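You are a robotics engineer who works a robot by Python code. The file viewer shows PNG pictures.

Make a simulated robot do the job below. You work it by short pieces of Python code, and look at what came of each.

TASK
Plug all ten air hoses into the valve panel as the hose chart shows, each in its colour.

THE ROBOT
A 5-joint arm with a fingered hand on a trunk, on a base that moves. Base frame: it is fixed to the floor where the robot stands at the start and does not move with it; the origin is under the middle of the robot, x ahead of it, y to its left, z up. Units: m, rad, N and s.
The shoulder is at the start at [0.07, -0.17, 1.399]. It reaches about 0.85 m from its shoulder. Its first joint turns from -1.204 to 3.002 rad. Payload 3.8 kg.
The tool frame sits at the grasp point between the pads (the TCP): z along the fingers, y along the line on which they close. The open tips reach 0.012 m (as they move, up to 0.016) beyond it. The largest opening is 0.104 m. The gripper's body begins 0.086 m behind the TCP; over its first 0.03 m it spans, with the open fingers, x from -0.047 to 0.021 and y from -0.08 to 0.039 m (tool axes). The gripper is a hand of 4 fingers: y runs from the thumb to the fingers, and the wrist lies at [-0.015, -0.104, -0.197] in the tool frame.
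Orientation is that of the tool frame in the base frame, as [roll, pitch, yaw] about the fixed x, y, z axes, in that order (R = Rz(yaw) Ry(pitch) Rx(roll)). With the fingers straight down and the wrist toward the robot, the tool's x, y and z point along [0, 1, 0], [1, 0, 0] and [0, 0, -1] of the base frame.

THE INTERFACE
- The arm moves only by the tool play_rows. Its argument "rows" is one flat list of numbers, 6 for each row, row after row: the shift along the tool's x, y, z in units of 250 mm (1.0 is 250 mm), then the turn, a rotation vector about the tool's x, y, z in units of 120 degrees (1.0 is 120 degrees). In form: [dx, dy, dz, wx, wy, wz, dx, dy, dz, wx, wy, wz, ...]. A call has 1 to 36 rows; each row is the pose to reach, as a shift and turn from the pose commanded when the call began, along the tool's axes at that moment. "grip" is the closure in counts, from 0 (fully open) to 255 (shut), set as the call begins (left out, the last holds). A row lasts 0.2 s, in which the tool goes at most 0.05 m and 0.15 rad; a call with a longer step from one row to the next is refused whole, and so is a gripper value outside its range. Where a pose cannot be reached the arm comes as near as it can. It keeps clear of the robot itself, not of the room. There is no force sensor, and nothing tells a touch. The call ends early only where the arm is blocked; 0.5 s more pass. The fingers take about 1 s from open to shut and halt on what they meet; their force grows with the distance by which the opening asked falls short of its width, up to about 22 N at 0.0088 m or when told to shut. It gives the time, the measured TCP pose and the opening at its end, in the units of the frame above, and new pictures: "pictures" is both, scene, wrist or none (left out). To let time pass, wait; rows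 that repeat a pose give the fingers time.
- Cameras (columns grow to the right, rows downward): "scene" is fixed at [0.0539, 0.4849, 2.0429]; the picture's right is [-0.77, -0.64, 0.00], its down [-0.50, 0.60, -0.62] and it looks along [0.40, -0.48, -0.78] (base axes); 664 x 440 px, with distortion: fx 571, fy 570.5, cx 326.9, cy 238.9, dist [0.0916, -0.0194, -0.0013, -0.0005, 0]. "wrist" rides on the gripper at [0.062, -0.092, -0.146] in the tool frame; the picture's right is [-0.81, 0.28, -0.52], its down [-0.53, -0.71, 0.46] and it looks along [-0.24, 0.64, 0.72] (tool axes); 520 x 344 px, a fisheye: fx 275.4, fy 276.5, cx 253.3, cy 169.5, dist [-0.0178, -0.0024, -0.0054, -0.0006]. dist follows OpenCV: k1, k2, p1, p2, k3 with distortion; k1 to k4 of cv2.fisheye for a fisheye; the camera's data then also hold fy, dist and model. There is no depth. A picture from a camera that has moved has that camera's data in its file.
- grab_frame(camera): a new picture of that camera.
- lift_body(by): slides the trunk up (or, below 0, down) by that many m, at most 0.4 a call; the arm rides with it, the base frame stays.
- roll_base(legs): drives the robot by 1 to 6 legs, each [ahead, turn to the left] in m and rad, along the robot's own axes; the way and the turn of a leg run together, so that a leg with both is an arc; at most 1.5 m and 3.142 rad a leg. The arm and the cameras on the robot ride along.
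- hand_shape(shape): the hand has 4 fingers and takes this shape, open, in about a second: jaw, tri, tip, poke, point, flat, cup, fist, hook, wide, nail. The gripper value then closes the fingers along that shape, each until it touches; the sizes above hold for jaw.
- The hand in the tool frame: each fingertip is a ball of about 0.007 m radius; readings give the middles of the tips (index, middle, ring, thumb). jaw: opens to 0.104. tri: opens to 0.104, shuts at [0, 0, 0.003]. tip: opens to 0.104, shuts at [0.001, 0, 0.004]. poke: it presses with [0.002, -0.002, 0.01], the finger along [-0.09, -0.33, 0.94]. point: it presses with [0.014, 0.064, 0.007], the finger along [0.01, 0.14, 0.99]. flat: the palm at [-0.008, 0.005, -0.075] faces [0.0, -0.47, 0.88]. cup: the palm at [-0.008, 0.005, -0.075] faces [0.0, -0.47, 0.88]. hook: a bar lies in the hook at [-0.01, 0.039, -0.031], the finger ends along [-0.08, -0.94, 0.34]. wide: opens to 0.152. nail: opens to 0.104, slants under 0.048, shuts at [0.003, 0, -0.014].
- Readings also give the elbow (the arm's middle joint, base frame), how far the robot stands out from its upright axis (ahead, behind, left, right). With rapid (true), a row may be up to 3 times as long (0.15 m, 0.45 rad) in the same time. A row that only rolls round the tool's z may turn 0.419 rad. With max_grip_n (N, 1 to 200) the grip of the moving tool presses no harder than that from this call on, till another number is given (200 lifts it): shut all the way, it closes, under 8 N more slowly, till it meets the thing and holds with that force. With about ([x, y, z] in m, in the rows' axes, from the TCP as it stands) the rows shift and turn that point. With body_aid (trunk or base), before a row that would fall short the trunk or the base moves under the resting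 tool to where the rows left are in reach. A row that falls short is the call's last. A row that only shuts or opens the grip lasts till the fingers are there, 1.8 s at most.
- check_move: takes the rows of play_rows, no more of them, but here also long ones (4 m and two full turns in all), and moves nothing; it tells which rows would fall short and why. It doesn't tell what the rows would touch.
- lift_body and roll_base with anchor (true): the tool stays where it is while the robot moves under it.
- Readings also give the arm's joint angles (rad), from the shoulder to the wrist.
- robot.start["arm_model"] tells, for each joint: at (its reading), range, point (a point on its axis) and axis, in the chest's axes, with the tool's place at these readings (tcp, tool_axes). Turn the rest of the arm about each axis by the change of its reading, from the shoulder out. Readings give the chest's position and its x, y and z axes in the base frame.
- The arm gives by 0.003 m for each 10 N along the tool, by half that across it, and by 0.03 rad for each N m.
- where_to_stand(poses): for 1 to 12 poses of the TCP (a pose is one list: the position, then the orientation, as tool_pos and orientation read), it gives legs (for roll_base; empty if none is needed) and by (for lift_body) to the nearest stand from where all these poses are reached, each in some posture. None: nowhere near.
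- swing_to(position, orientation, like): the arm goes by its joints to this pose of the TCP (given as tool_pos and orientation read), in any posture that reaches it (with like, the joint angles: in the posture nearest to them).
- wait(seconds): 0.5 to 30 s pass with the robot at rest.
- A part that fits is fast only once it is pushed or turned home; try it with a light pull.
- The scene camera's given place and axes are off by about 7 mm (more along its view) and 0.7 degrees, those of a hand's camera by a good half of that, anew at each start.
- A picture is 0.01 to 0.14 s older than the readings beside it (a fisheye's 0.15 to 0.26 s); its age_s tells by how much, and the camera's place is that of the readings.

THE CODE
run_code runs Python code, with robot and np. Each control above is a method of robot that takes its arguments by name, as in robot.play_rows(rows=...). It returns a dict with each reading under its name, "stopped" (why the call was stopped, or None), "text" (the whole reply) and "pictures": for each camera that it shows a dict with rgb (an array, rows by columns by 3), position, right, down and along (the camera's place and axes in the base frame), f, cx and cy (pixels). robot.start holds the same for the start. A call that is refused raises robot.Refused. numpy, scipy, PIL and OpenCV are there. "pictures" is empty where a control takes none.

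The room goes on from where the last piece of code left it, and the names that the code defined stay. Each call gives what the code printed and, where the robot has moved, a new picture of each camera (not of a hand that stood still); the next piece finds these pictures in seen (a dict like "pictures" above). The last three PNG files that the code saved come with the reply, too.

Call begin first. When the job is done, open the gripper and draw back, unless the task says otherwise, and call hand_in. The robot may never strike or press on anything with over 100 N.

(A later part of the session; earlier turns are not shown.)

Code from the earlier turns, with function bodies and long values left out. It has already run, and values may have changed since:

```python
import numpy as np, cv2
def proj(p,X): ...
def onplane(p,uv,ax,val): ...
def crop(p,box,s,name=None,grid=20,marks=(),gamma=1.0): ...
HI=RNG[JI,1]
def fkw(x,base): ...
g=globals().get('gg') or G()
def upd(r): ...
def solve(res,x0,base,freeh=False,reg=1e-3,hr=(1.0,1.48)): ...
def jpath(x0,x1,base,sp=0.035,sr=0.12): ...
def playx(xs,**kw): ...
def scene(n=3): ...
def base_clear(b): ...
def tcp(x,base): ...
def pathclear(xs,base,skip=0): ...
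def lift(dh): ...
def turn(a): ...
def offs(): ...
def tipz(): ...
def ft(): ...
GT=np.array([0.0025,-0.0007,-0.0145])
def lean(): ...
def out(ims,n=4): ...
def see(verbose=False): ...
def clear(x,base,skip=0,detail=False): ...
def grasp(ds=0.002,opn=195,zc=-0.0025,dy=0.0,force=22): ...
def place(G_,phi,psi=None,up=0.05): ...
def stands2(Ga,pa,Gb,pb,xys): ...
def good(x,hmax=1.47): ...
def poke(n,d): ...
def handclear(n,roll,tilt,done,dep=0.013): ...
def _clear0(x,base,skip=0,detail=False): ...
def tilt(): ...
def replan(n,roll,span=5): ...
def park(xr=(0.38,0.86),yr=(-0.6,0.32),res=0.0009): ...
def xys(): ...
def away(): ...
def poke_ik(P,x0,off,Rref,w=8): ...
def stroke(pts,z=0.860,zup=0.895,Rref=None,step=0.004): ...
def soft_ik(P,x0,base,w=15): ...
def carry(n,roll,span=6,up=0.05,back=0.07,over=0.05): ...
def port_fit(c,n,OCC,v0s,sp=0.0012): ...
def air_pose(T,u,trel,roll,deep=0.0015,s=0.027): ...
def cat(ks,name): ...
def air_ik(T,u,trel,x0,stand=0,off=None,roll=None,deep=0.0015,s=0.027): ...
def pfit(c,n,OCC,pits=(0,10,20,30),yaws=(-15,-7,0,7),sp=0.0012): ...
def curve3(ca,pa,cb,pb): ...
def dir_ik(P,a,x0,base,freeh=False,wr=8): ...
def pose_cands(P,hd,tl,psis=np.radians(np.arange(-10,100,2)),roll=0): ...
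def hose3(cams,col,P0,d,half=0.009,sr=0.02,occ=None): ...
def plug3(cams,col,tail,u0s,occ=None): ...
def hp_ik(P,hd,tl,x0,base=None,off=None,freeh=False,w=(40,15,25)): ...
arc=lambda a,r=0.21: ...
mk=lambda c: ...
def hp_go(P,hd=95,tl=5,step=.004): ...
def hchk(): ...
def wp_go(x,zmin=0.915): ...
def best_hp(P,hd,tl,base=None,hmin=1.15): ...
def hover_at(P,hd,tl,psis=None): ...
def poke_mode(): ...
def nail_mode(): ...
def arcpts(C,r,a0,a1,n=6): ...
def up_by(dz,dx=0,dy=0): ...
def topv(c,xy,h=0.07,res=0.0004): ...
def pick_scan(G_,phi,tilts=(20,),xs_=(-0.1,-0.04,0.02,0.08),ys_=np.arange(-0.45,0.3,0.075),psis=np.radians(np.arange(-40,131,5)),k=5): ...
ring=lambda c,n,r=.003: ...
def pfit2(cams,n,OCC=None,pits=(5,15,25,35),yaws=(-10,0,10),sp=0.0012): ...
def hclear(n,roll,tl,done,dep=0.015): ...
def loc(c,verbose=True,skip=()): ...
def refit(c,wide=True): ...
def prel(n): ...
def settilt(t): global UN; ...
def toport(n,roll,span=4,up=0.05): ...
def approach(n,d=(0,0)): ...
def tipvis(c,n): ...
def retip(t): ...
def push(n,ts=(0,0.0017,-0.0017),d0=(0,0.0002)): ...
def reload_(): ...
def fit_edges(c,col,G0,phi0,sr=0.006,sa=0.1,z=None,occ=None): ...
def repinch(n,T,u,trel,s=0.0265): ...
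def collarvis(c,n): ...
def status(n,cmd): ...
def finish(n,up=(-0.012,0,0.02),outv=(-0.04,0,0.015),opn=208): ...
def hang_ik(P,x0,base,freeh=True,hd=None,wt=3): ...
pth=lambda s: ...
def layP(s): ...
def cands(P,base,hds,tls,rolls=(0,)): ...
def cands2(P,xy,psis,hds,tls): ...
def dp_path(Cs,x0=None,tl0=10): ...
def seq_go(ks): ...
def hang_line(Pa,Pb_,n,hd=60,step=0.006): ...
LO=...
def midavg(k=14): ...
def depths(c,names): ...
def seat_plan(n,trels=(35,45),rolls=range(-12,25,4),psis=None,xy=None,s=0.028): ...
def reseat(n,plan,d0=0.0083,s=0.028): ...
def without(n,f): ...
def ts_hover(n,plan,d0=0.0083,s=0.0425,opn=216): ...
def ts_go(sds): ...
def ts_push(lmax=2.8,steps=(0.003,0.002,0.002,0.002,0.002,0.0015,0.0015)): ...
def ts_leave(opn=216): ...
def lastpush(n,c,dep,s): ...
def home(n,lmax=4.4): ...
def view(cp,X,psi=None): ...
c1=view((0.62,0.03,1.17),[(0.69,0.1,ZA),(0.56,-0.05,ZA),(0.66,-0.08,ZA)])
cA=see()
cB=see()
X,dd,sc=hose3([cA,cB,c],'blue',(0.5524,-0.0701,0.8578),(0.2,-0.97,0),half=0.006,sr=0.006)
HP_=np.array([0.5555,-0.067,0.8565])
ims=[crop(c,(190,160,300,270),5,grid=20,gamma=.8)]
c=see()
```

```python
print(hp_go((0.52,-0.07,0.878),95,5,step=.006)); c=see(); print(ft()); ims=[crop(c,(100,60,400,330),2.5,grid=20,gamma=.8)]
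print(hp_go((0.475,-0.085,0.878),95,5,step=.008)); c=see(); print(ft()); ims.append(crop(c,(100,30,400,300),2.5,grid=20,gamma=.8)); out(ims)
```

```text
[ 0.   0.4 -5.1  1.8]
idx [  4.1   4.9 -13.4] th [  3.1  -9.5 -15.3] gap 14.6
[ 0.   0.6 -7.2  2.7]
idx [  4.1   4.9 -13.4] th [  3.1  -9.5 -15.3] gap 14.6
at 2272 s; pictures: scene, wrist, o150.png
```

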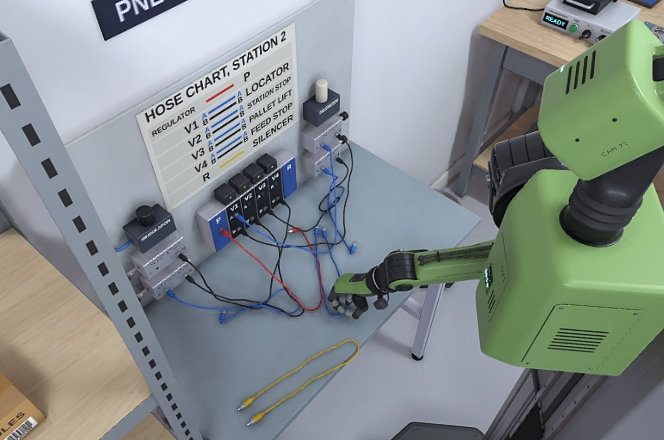

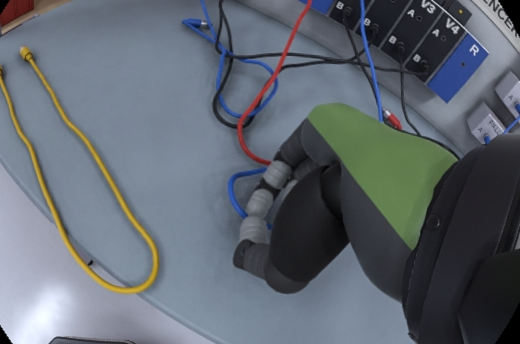

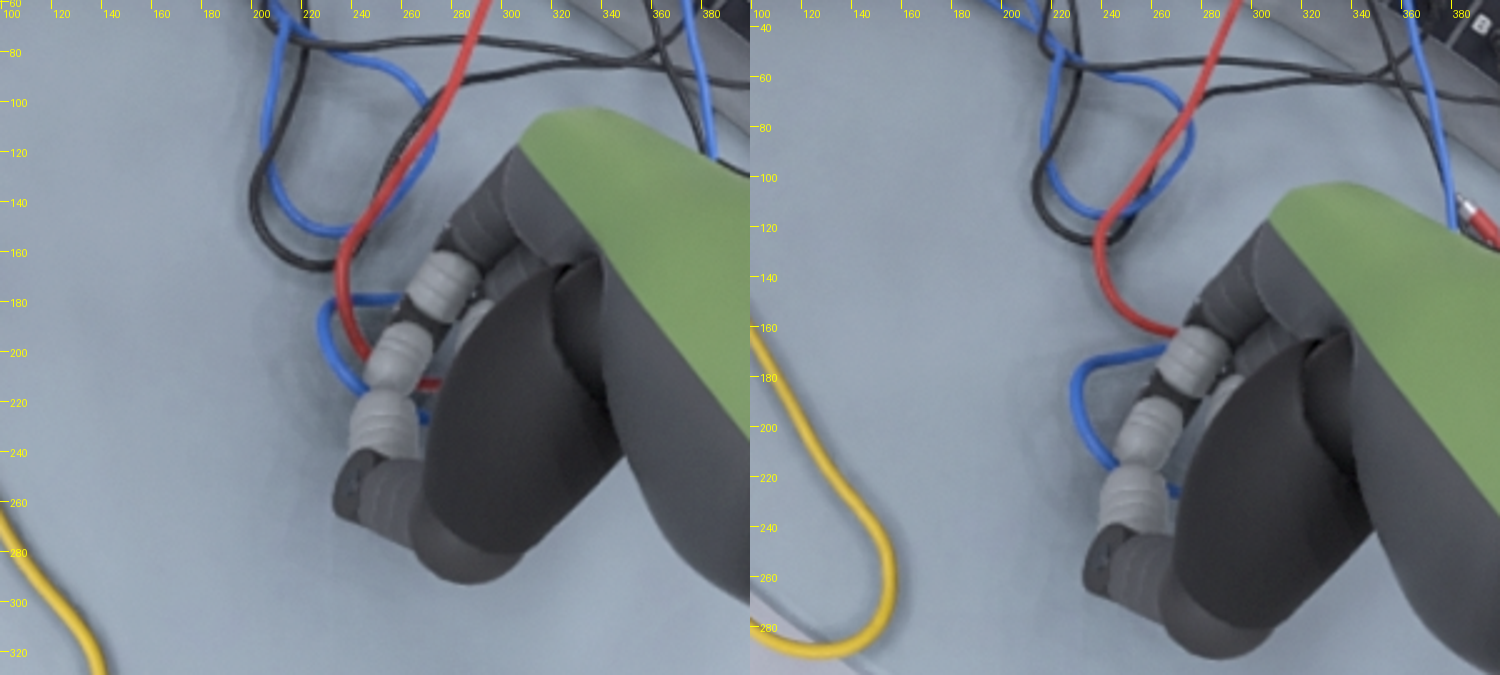

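```python
def sview(box=(200,150,480,380),s=3.2): 
    S=scene(); g.S=S; return crop(S,box,s,grid=20,gamma=.9)
x,e=hp_ik(np.array((0.415,-0.09,0.95)),95,5,g.x,off=offs(),w=(20,5,8)); print(x,e,clear(x,g.base))
if clear(x,g.base)>0.02: playx(jpath(g.x,x,g.base,.01,.05))
c=see(); print(ft()); out([sview()])
```

```text
[-0.6935  0.3322  2.1646 -0.8035  0.8406  1.4522] [  0.    1.  -10.2   4.4] -0.016627603717127102
idx [  4.1   4.9 -13.4] th [  3.1  -9.5 -15.3] gap 14.6
at 2273 s; pictures: scene, wrist, o151.png
```

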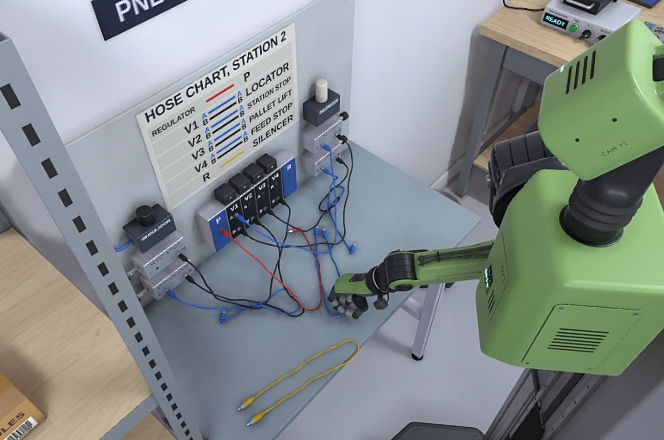

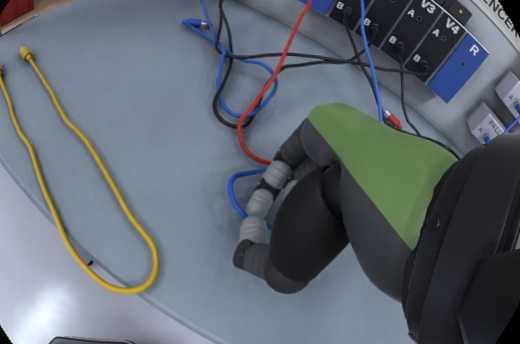

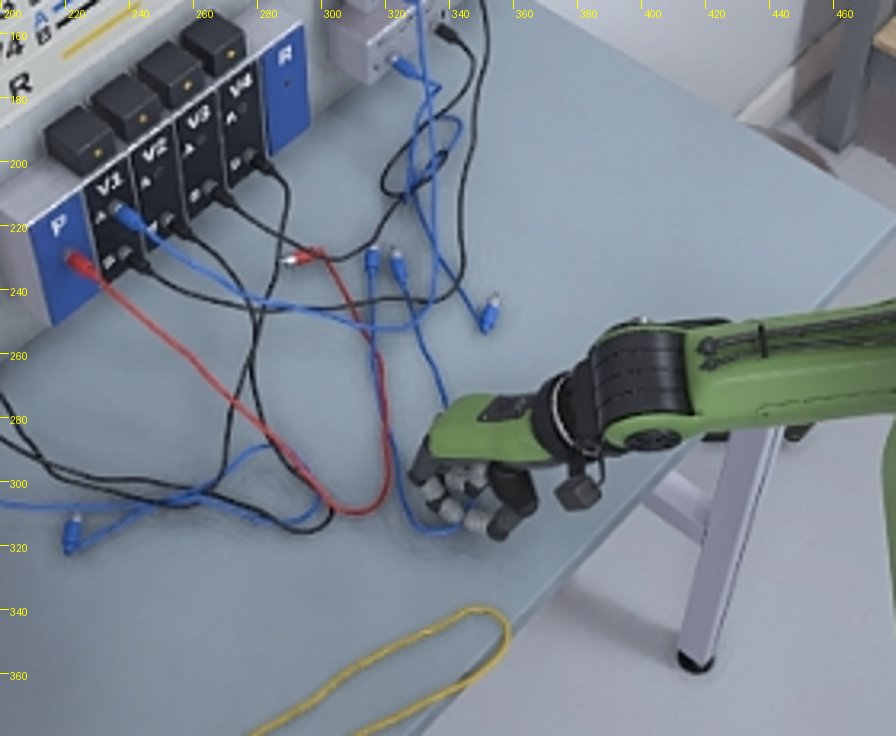

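```python
hp_go((0.48,-0.07,0.92),95,5,step=.008)
upd(robot.roll_base(legs=[[-0.11,0]])); print(tcp(g.x,g.base),g.base,ft()); ims=[sview()]
for P in ((0.40,-0.11,1.0),(0.43,-0.11,1.08),(0.47,-0.11,1.17)):
    x,e,a=hang_ik(np.array(P),g.x,g.base,False,hd=np.radians(95),wt=1); print(x.round(2),e,a,round(clear(x,g.base),3))
out(ims)
```

```text
[ 0.3904 -0.136   0.9215] [-0.0329 -0.1383  0.618 ] idx [  4.1   4.9 -13.4] th [  3.1  -9.5 -15.3] gap 14.6
[-0.4   0.3   2.21 -1.16  0.81  1.45] 0.2 [-0. 13. 95.] 0.025
[-0.19  0.34  2.37 -1.59  0.73  1.45] 0.1 [ 0.  5. 95.] 0.028
[-0.84  2.18  2.42 -0.9   2.75  1.45] 0.7 [ 2. 21. 98.] 0.109
at 2276 s; pictures: scene, wrist, o152.png
```

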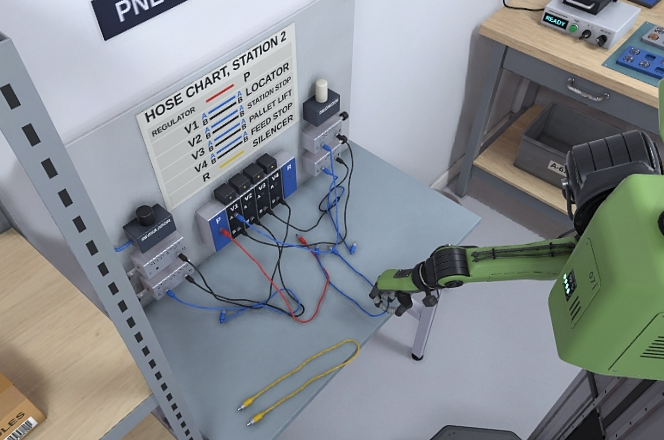

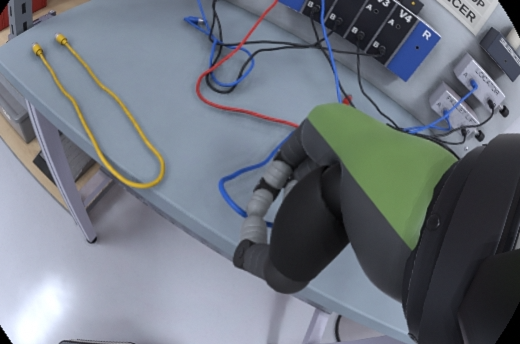

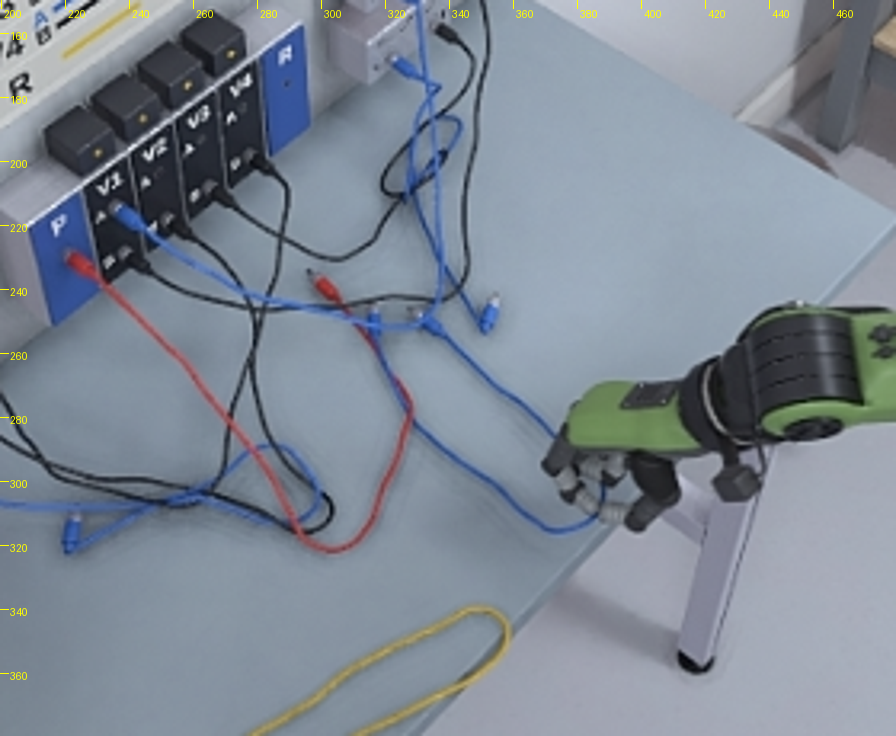

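```python
ims=[]
for P in ((0.395,-0.125,1.0),(0.40,-0.125,1.06)):
    x,e,a=hang_ik(np.array(P),g.x,g.base,False,hd=np.radians(95),wt=1); xs=jpath(g.x,x,g.base,.008,.05); cl=pathclear(xs,g.base); print(x.round(2),a,round(cl,3))
    if cl>0.01: playx(xs); upd(robot.wait(seconds=.5)); ims.append(sview((240,180,460,360),3.6))
print(ft()); out(ims)
```

```text
[-0.44  0.34  2.23 -1.15  0.84  1.45] [-0. 12. 95.] 0.033
[-0.35  0.37  2.4  -1.46  0.81  1.45] [ 0.  8. 95.] 0.031
idx [  3.4   4.3 -13.8] th [  3.1  -9.5 -15.3] gap 13.9
at 2283 s; pictures: scene, wrist, o153.png
```

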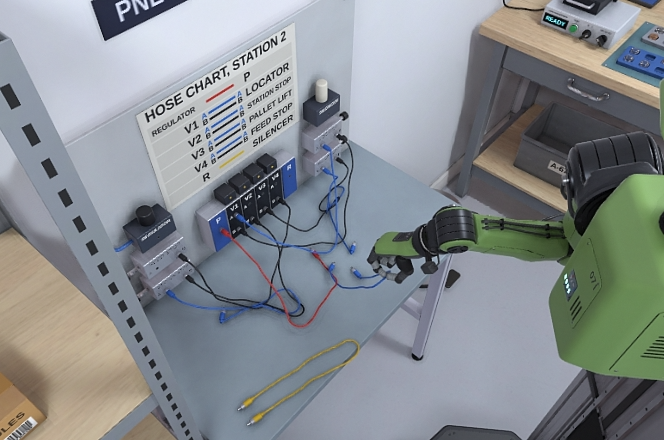

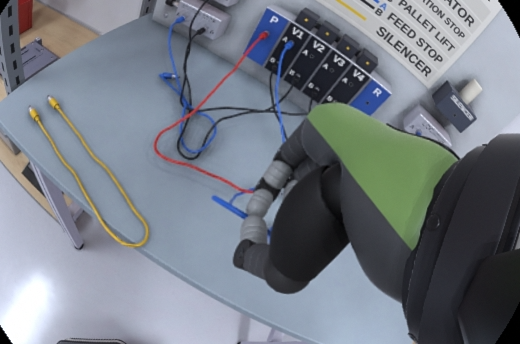

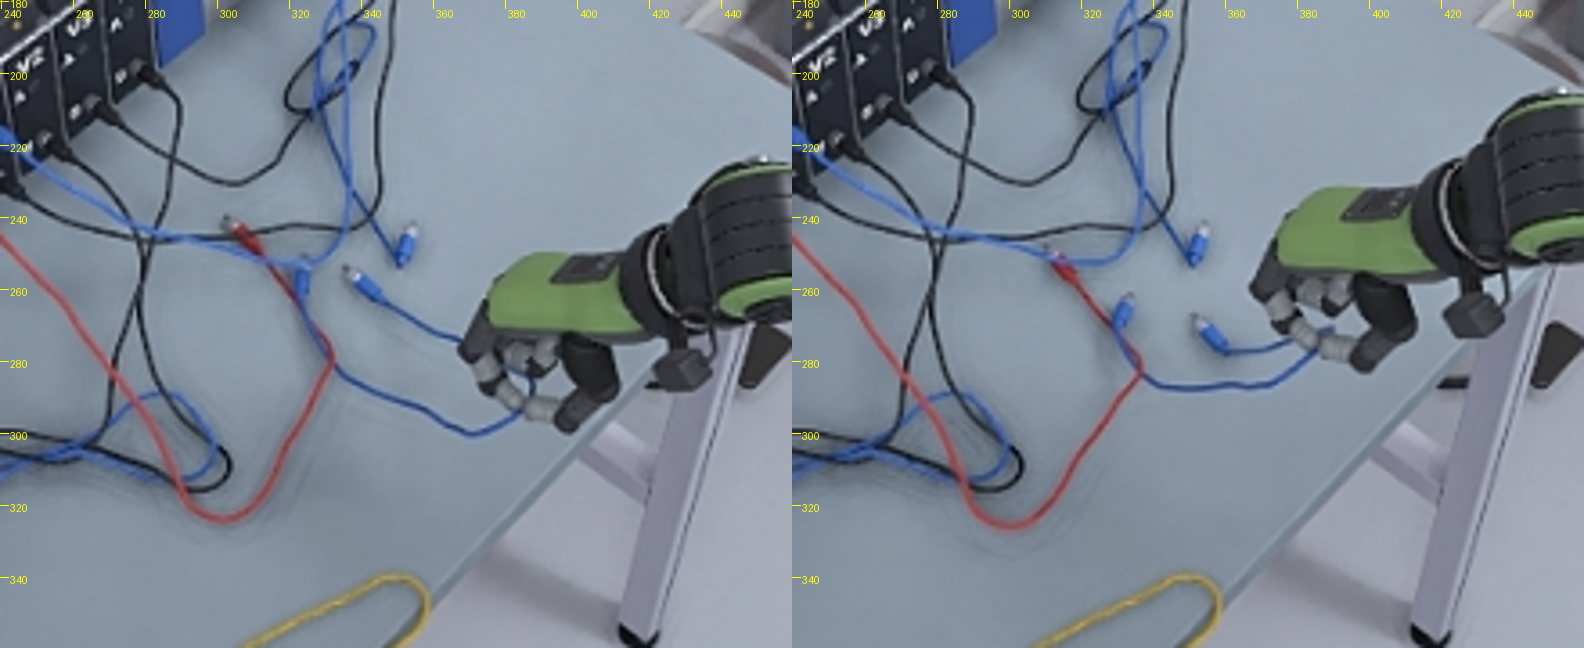

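```python
ims=[]
for P in ((0.385,-0.19,1.075),(0.39,-0.26,1.07)):
    x,e,a=hang_ik(np.array(P),g.x,g.base,False,hd=np.radians(85),wt=1); xs=jpath(g.x,x,g.base,.008,.05); cl=pathclear(xs,g.base); print(x.round(2),a,round(cl,3))
    if cl>0.01 and np.abs(x-g.x).max()<0.7: playx(xs); upd(robot.wait(seconds=.5)); ims.append(sview((240,160,460,340),3.6))
print(ft()); out(ims or [sview()])
```

```text
[-0.32  0.49  2.48 -1.84  0.9   1.45] [-7. -5. 85.] 0.031
[-0.53  0.77  2.48 -1.75  1.12  1.45] [ -2. -13.  84.] 0.038
idx [  3.4   4.3 -13.8] th [  2.2 -10.3 -15.1] gap 14.7
at 2290 s; pictures: scene, wrist, o154.png
```

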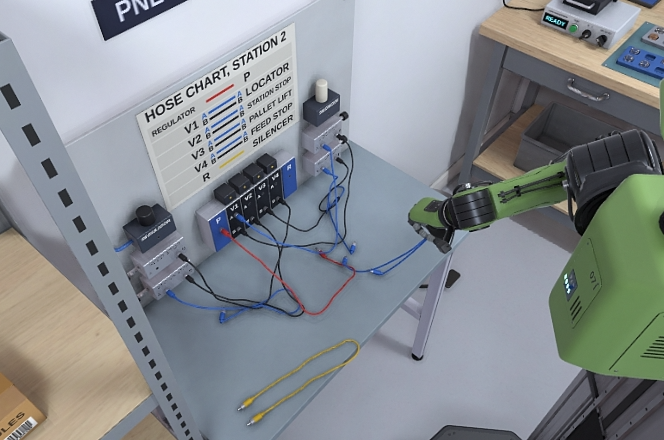

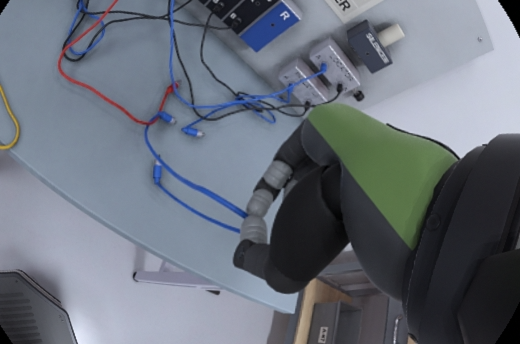

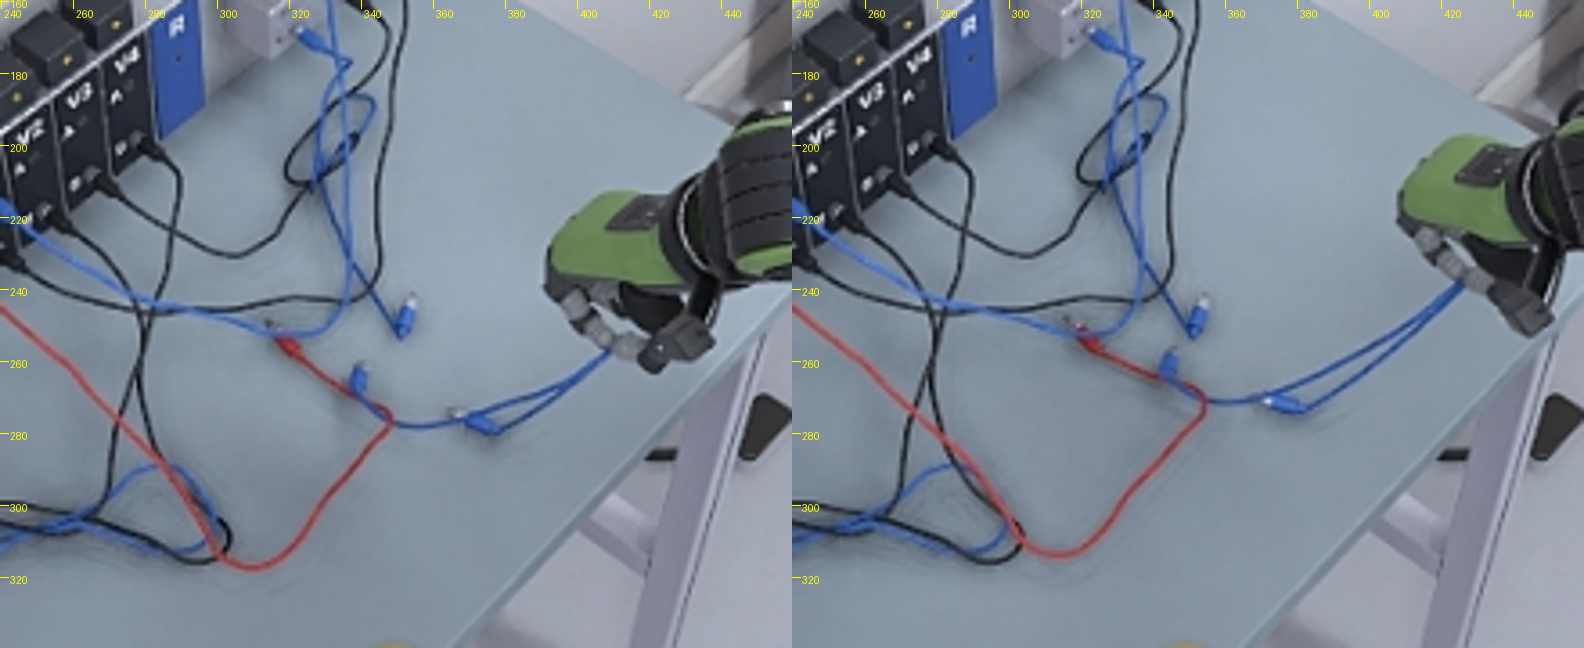

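```python
ims=[]
for P in ((0.405,-0.33,1.05),(0.42,-0.40,1.03)):
    x,e,a=hang_ik(np.array(P),g.x,g.base,False,hd=np.radians(75),wt=1); xs=jpath(g.x,x,g.base,.008,.05); cl=pathclear(xs,g.base); print(x.round(2),a,round(cl,3))
    if cl>0.01 and np.abs(x-g.x).max()<0.8: playx(xs); upd(robot.wait(seconds=.5)); ims.append(sview((240,160,460,340),3.6))
print(ft()); out(ims or [sview()])
```

```text
[-0.61  0.9   2.35 -1.76  1.28  1.45] [  0. -22.  75.] 0.057
[-0.68  1.    2.18 -1.71  1.25  1.45] [  0. -34.  75.] 0.093
idx [  5.    5.8 -13. ] th [  3.2  -9.8 -14.7] gap 15.8
at 2301 s; pictures: scene, wrist, o155.png
```

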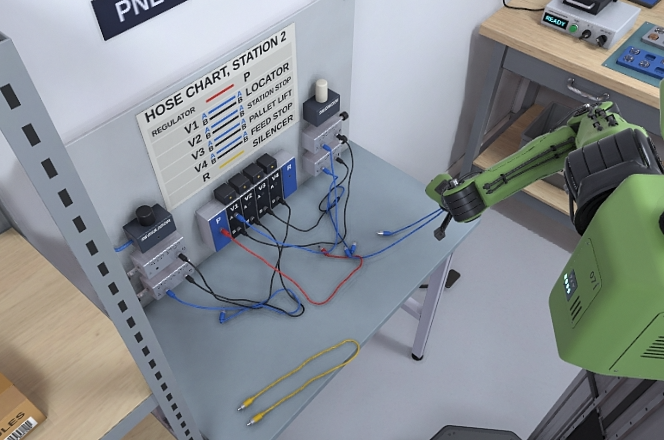

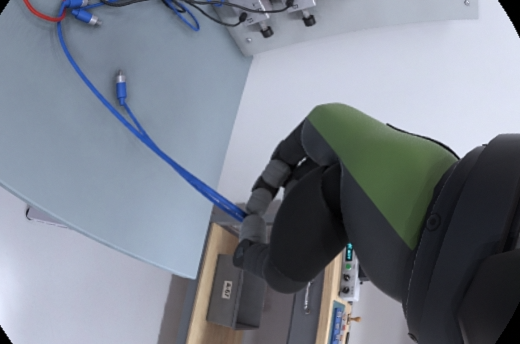

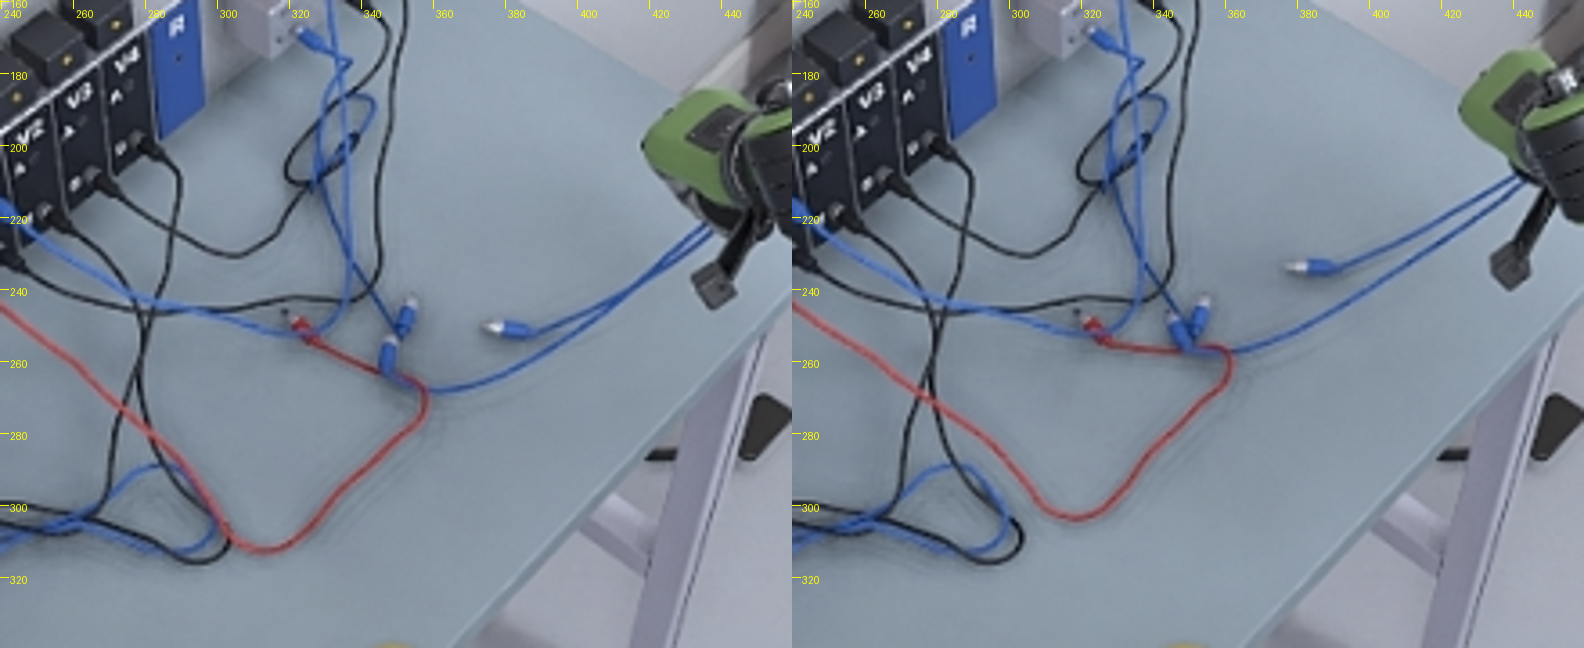

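```python
ims=[]
for P in ((0.425,-0.40,1.09),(0.44,-0.39,1.15)):
    x,e,a=hang_ik(np.array(P),g.x,g.base,False,hd=np.radians(75),wt=1); xs=jpath(g.x,x,g.base,.008,.05); cl=pathclear(xs,g.base); print(x.round(2),a,round(cl,3))
    if cl>0.01 and np.abs(x-g.x).max()<0.8: playx(xs); upd(robot.wait(seconds=.5)); ims.append(sview((260,140,480,320),3.6))
print(ft()); out(ims or [sview()])
```

```text
[-0.59  1.05  2.28 -1.98  1.08  1.45] [  1. -45.  77.] 0.118
[-0.76  1.35  2.45 -1.98  1.12  1.45] [  3. -53.  94.] 0.098
idx [  5.    5.8 -13. ] th [  3.2  -9.8 -14.7] gap 15.8
at 2310 s; pictures: scene, wrist, o156.png
```

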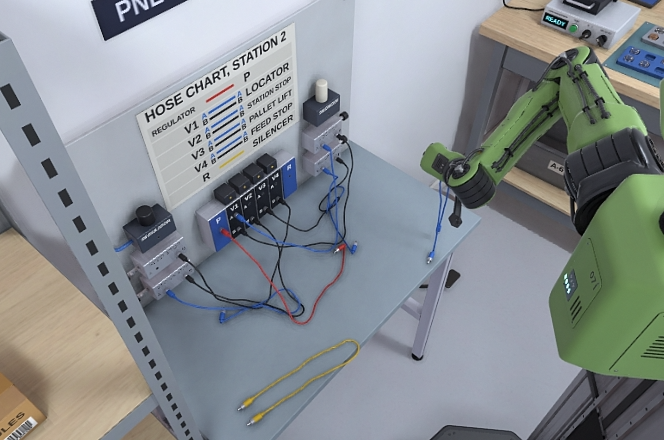

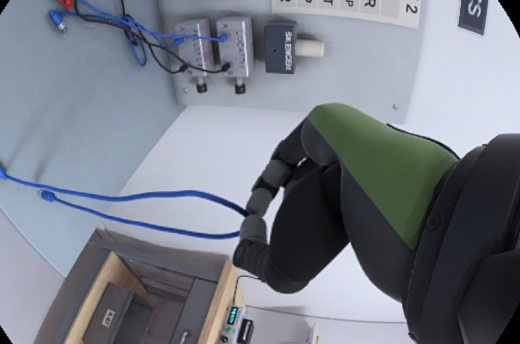

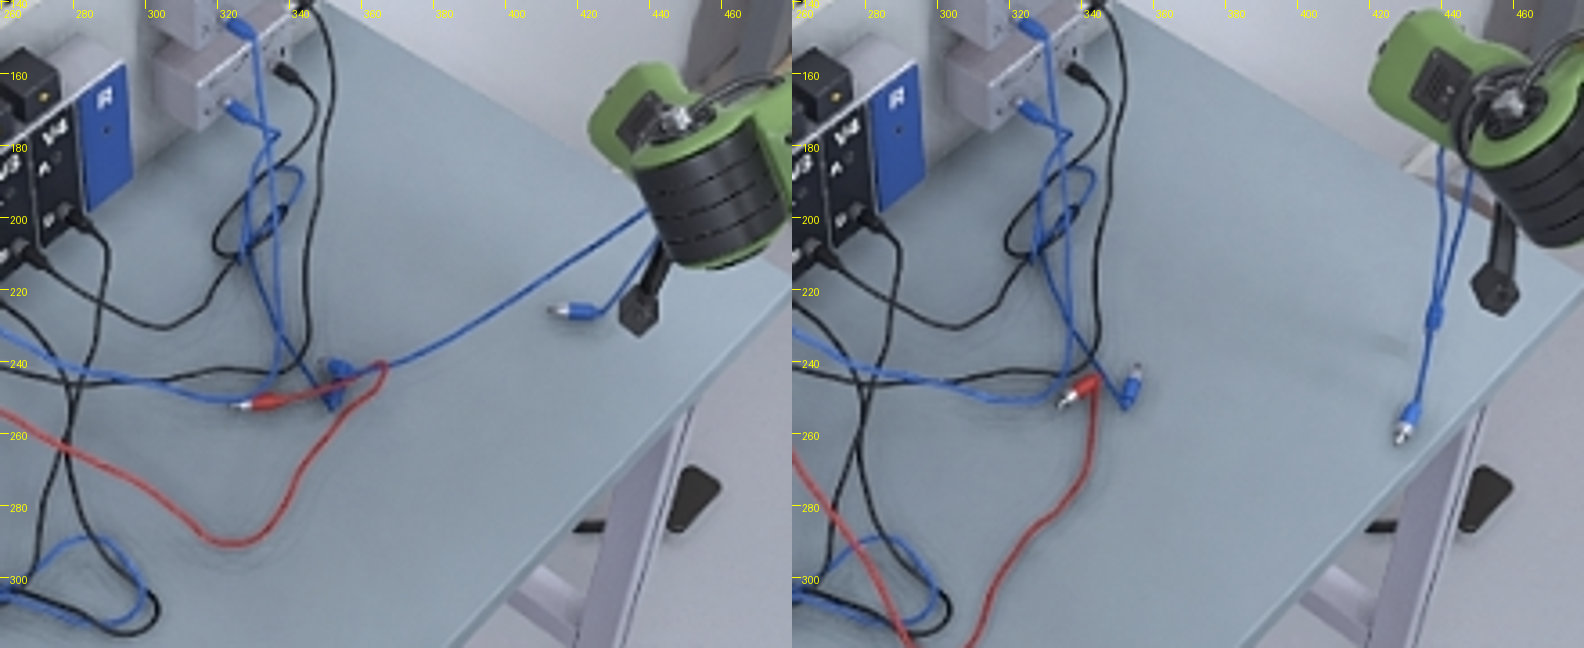

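```python
print(LO,HI,g.base)
WP=[(0.45,-0.35,1.185),(0.455,-0.28,1.185),(0.455,-0.22,1.18),(0.47,-0.235,1.135),(0.50,-0.265,1.10),(0.505,-0.30,1.06),(0.50,-0.36,1.0),(0.495,-0.43,0.935),(0.49,-0.49,0.88),(0.49,-0.505,0.865)]
def hpath(WP,x,hd=80,base=None):
    base=g.base if base is None else base; o=[]; P0=tcp(x,base)
    for P in WP:
        P=np.array(P); seg=[]; n=int(np.ceil(np.linalg.norm(P-P0)/0.015))
        for t in np.linspace(0,1,n+1)[1:]:
            Q=P0+(P-P0)*t; xp=x.copy()
            def res(p,R): return np.r_[(p+R@GT-Q)*1000,R[2,1]*6,R[2,0]*3,(R[:2,1]-np.array([np.sin(np.radians(hd)),-np.cos(np.radians(hd))]))*3]
            x,e=solve(res,x,base,False,reg=6); seg+=jpath(xp,x,base,.008,.05)
        p,R=fkw(x,base); print(P,x.round(2),np.degrees([np.arcsin(R[2,1]),np.arctan2(R[2,0],-R[2,2]),np.arctan2(R[0,1],-R[1,1])]).round(),'err %.3f clear %.3f rows %d'%(np.linalg.norm(tcp(x,base)-P),pathclear(seg,base,4),len(seg))); o.append(seg); P0=P
    return o
segs=hpath(WP,g.x)
```

```text
[-1.1519 -0.4014  0.0349 -2.0071 -3.002 ] [2.9671 2.5656 2.5133 2.0071 3.002 ] [-0.0328 -0.1383  0.618 ]
[ 0.45  -0.35   1.185] [-0.44  1.09  2.48 -1.98 -0.23  1.45] [-38. -72. 122.] err 0.009 clear 0.087 rows 22
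[ 0.455 -0.28   1.185] [-0.17  0.81  2.48 -1.98 -0.5   1.45] [-34. -59. 134.] err 0.017 clear 0.081 rows 10
[ 0.455 -0.22   1.18 ] [-0.03  0.61  2.48 -1.98 -0.5   1.45] [-24. -48. 139.] err 0.016 clear 0.070 rows 10
[ 0.47  -0.235  1.135] [-0.08  0.66  2.38 -1.98  0.22  1.45] [ -9. -34. 108.] err 0.000 clear 0.068 rows 16
[ 0.5   -0.265  1.1  ] [-0.09  0.72  2.18 -1.93  0.68  1.45] [ -3. -26.  84.] err 0.000 clear 0.093 rows 11
[ 0.505 -0.3    1.06 ] [-0.18  0.76  2.07 -1.82  0.89  1.45] [ -1. -25.  75.] err 0.000 clear 0.125 rows 8
[ 0.5  -0.36  1.  ] [-0.34  0.81  1.91 -1.59  1.07  1.45] [  0. -26.  72.] err 0.000 clear 0.143 rows 12
[ 0.495 -0.43   0.935] [-0.48  0.85  1.67 -1.23  1.21  1.45] [  1. -23.  71.] err 0.000 clear 0.124 rows 14
[ 0.49 -0.49  0.88] [-0.51  0.83  1.39 -0.87  1.29  1.45] [  1. -18.  70.] err 0.000 clear 0.070 rows 12
[ 0.49  -0.505  0.865] [-0.5   0.82  1.29 -0.75  1.3   1.45] [  1. -16.  70.] err 0.000 clear 0.055 rows 4
at 2310 s; pictures: none, as the robot has not moved
```

```python
x0=g.x.copy(); x0[5]=1.483; b1=g.base+[0,0,0.36]; print(tcp(x0,b1),base_clear(b1),clear(x0,b1))
WP=[(0.49,-0.225,1.145),(0.455,-0.26,1.105),(0.45,-0.30,1.065),(0.46,-0.36,1.0),(0.47,-0.43,0.935),(0.48,-0.485,0.885),(0.482,-0.50,0.866)]
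segs=hpath(WP,x0,hd=95,base=b1)
```

```text
[ 0.4992 -0.2064  1.1804] 0.2800252429950095 0.09871516706744758
[ 0.49  -0.225  1.145] [-0.72  1.2   2.36 -1.98  1.24  1.48] [  6. -45. 101.] err 0.000 clear 0.100 rows 6
[ 0.455 -0.26   1.105] [-0.8   1.1   2.33 -1.96  1.38  1.48] [  4. -42.  92.] err 0.000 clear 0.107 rows 10
[ 0.45  -0.3    1.065] [-0.9   1.07  2.21 -1.82  1.49  1.48] [  3. -41.  88.] err 0.000 clear 0.111 rows 8
[ 0.46 -0.36  1.  ] [-1.01  1.05  1.96 -1.45  1.65  1.48] [  1. -35.  84.] err 0.000 clear 0.135 rows 12
[ 0.47  -0.43   0.935] [-1.04  0.98  1.61 -0.97  1.79  1.48] [ -2. -25.  79.] err 0.000 clear 0.123 rows 14
[ 0.48  -0.485  0.885] [-0.91  0.85  1.23 -0.59  1.75  1.48] [ -3. -18.  75.] err 0.000 clear 0.075 rows 12
[ 0.482 -0.5    0.866] [-0.82  0.8   1.07 -0.48  1.7   1.48] [ -3. -16.  73.] err 0.000 clear 0.056 rows 4
at 2310 s; pictures: none, as the robot has not moved
```

```python
lift(1.483-g.x[5]); turn(0.12); turn(0.12); turn(0.12); upd(robot.wait(seconds=2)); ims=[sview((260,160,480,340),3)]
segs=hpath(WP,g.x,hd=95)
for s in segs[:3]: playx(s)
upd(robot.wait(seconds=.5)); ims.append(sview((260,160,480,340),3)); print(ft()); out(ims)
```

```text
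[ 0.49  -0.225  1.145] [-0.72  1.21  2.38 -1.98  1.25  1.48] [  6. -45. 101.] err 0.000 clear 0.099 rows 6
[ 0.455 -0.26   1.105] [-0.81  1.1   2.34 -1.96  1.39  1.48] [  4. -41.  92.] err 0.000 clear 0.105 rows 10
[ 0.45  -0.3    1.065] [-0.91  1.08  2.22 -1.82  1.49  1.48] [  3. -41.  88.] err 0.000 clear 0.108 rows 8
[ 0.46 -0.36  1.  ] [-1.02  1.05  1.97 -1.46  1.65  1.48] [  1. -35.  84.] err 0.000 clear 0.133 rows 12
[ 0.47  -0.43   0.935] [-1.05  0.98  1.62 -0.98  1.79  1.48] [ -2. -25.  79.] err 0.000 clear 0.123 rows 14
[ 0.48  -0.485  0.885] [-0.92  0.86  1.24 -0.6   1.75  1.48] [ -3. -18.  75.] err 0.000 clear 0.075 rows 12
[ 0.482 -0.5    0.866] [-0.83  0.81  1.08 -0.49  1.71  1.48] [ -3. -16.  73.] err 0.000 clear 0.056 rows 4
idx [  5.    5.8 -13. ] th [  3.2  -9.8 -14.7] gap 15.8
at 2327 s; pictures: scene, wrist, o157.png
```

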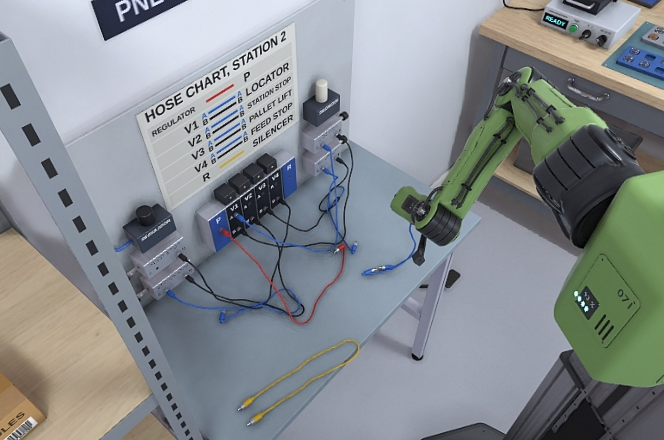

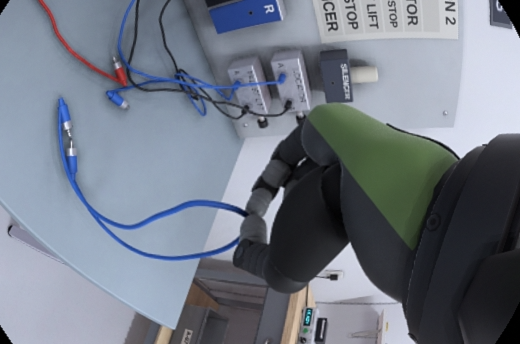

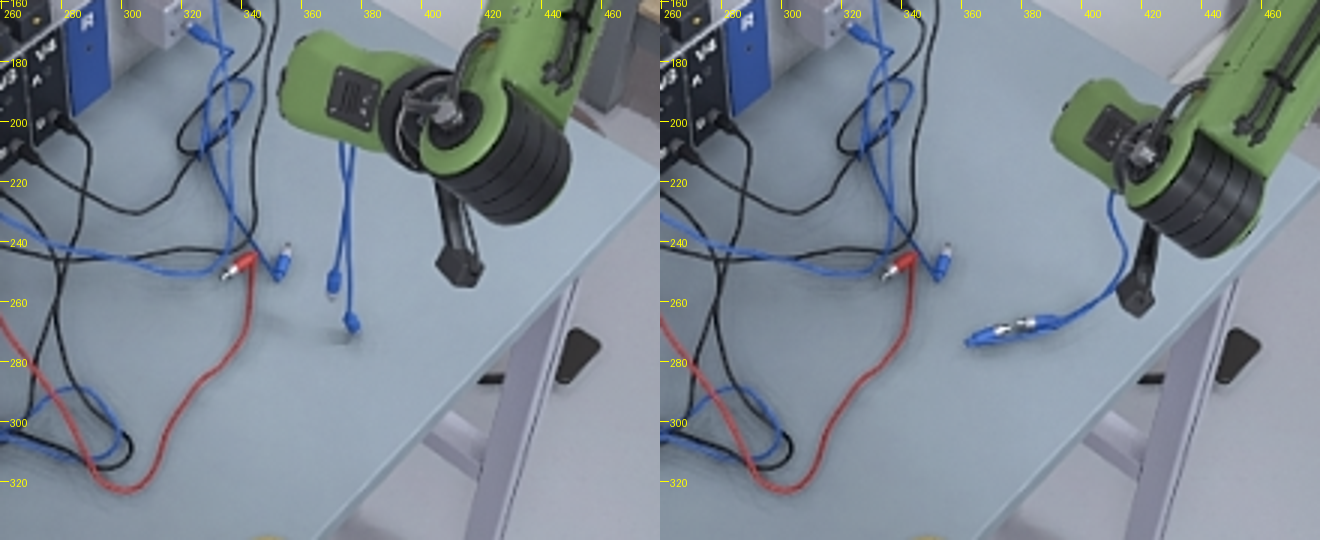

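```python
for s in hpath([(0.46,-0.26,1.12),(0.49,-0.21,1.175)],g.x,hd=95): playx(s)
upd(robot.wait(seconds=2)); ims=[sview((260,160,480,340),2.6)]
for s in hpath([(0.49,-0.225,1.16),(0.485,-0.26,1.145),(0.48,-0.30,1.125)],g.x,hd=95): playx(s)
upd(robot.wait(seconds=.5)); ims.append(sview((260,160,480,340),2.6)); print(ft()); out(ims)
```

```text
[ 0.46 -0.26  1.12] [-0.93  1.24  2.39 -1.93  1.56  1.48] [  8. -40.  95.] err 0.000 clear 0.104 rows 10
[ 0.49  -0.21   1.175] [-0.88  1.43  2.48 -1.98  1.47  1.48] [ 10. -45. 109.] err 0.000 clear 0.092 rows 12
[ 0.49  -0.225  1.16 ] [-0.85  1.36  2.43 -1.98  1.47  1.48] [ 11. -43. 103.] err 0.000 clear 0.094 rows 4
[ 0.485 -0.26   1.145] [-0.94  1.35  2.38 -1.98  1.47  1.48] [  8. -49. 102.] err 0.000 clear 0.101 rows 6
[ 0.48  -0.3    1.125] [-0.98  1.29  2.3  -1.97  1.48  1.48] [  7. -52.  97.] err 0.000 clear 0.113 rows 6
idx [  5.    5.8 -13. ] th [  3.2  -9.8 -14.7] gap 15.8
at 2340 s; pictures: scene, wrist, o158.png
```

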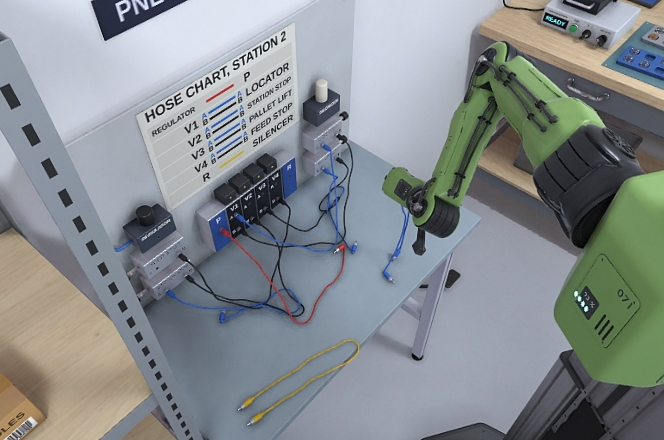

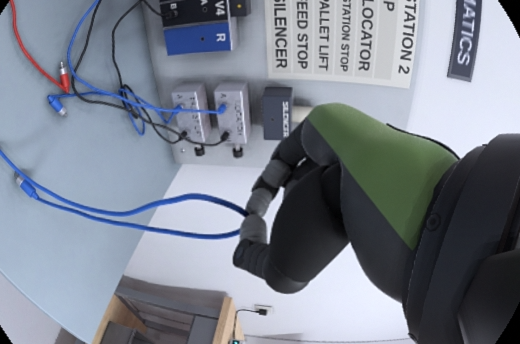

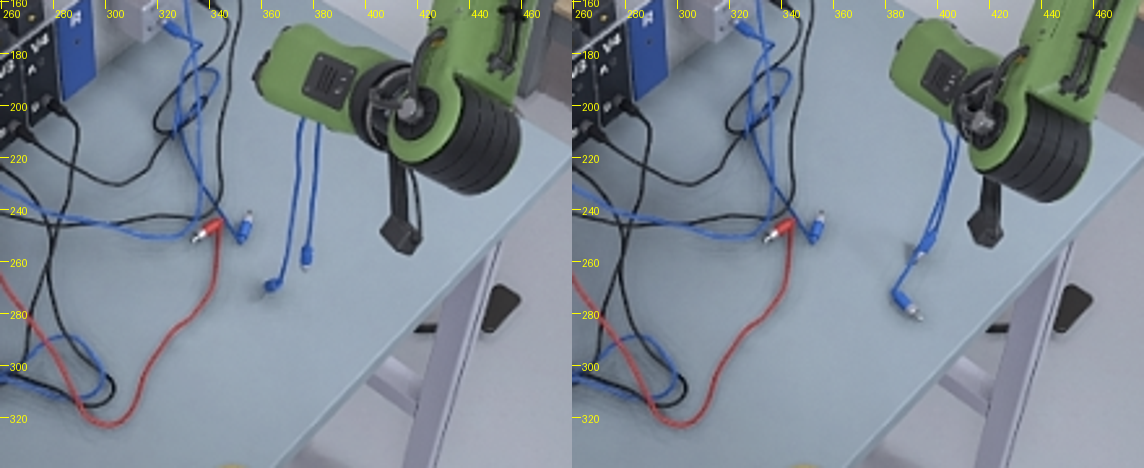

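```python
ims=[]
for s in hpath([(0.50,-0.335,1.098),(0.515,-0.385,1.06),(0.52,-0.44,1.0)],g.x,hd=90): playx(s)
ims.append(sview((280,140,500,320),2.6))
for s in hpath([(0.52,-0.495,0.93),(0.52,-0.525,0.88)],g.x,hd=85): playx(s)
upd(robot.wait(seconds=.5)); ims.append(sview((280,140,500,320),2.6)); print(ft()); out(ims)
```

```text
[ 0.5   -0.335  1.098] [-0.99  1.25  2.13 -1.86  1.5   1.48] [  8. -53.  93.] err 0.000 clear 0.132 rows 8
[ 0.515 -0.385  1.06 ] [-1.04  1.22  1.94 -1.65  1.55  1.48] [  6. -53.  91.] err 0.000 clear 0.167 rows 10
[ 0.52 -0.44  1.  ] [-1.09  1.15  1.7  -1.26  1.69  1.48] [  4. -42.  86.] err 0.000 clear 0.178 rows 12
[ 0.52  -0.495  0.93 ] [-1.01  1.    1.33 -0.73  1.88  1.48] [  2. -22.  75.] err 0.000 clear 0.119 rows 14
[ 0.52  -0.525  0.88 ] [-0.78  0.84  0.96 -0.45  1.81  1.48] [  2. -14.  67.] err 0.000 clear 0.070 rows 8
idx [  5.    5.8 -13. ] th [  3.2  -9.8 -14.7] gap 15.8
at 2355 s; pictures: scene, wrist, o159.png
```

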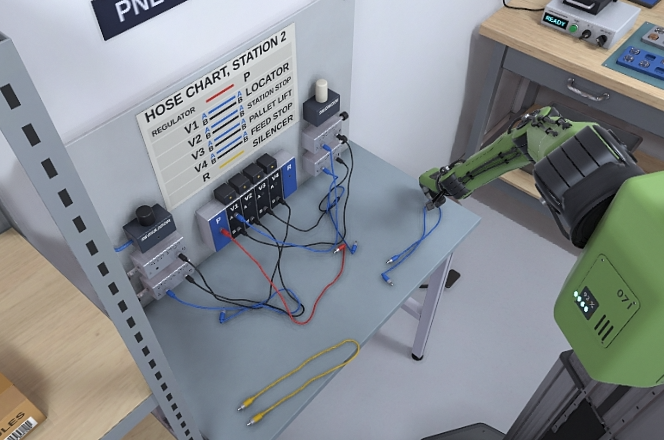

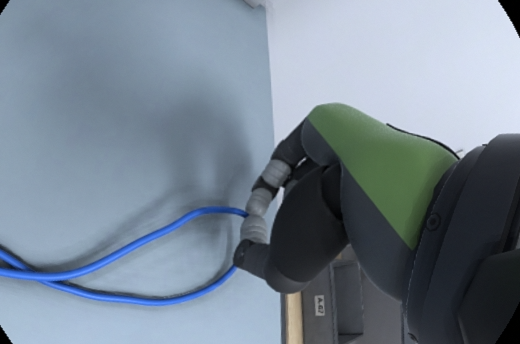

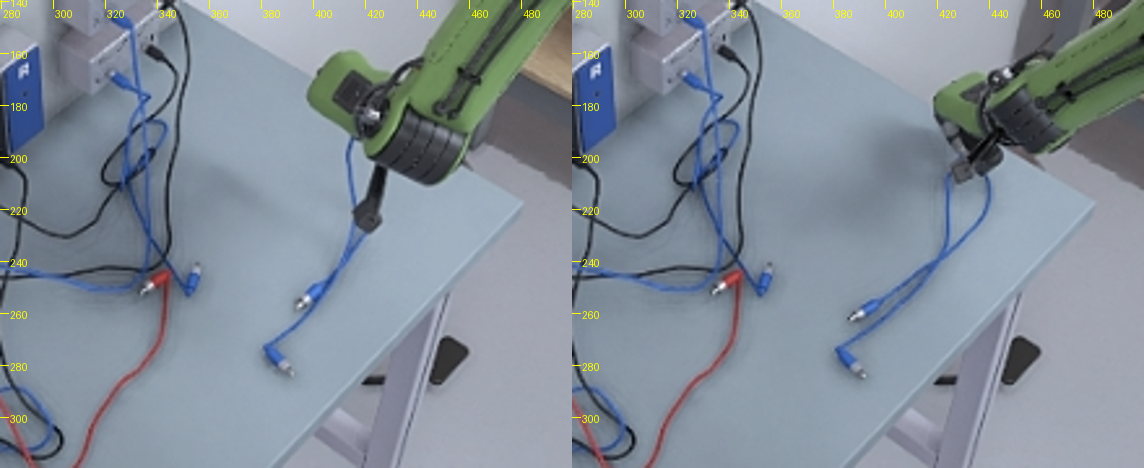

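```python
for s in hpath([(0.545,-0.548,0.87),(0.55,-0.55,0.863)],g.x,hd=80): playx(s)
upd(robot.play_rows(rows=[0]*6*2,grip=205)); up_by(0.03); up_by(0.08,-0.03,0.03); park(xr=(0.38,0.8),yr=(-0.6,0.2),res=0.0007)
```

```text
[ 0.545 -0.548  0.87 ] [-0.58  0.8   0.65 -0.31  1.74  1.48] [  4. -13.  63.] err 0.000 clear 0.060 rows 6
[ 0.55  -0.55   0.863] [-0.49  0.78  0.52 -0.27  1.7   1.48] [  5. -13.  61.] err 0.000 clear 0.053 rows 2
at 2368 s; pictures: scene, wrist, o160.png
```

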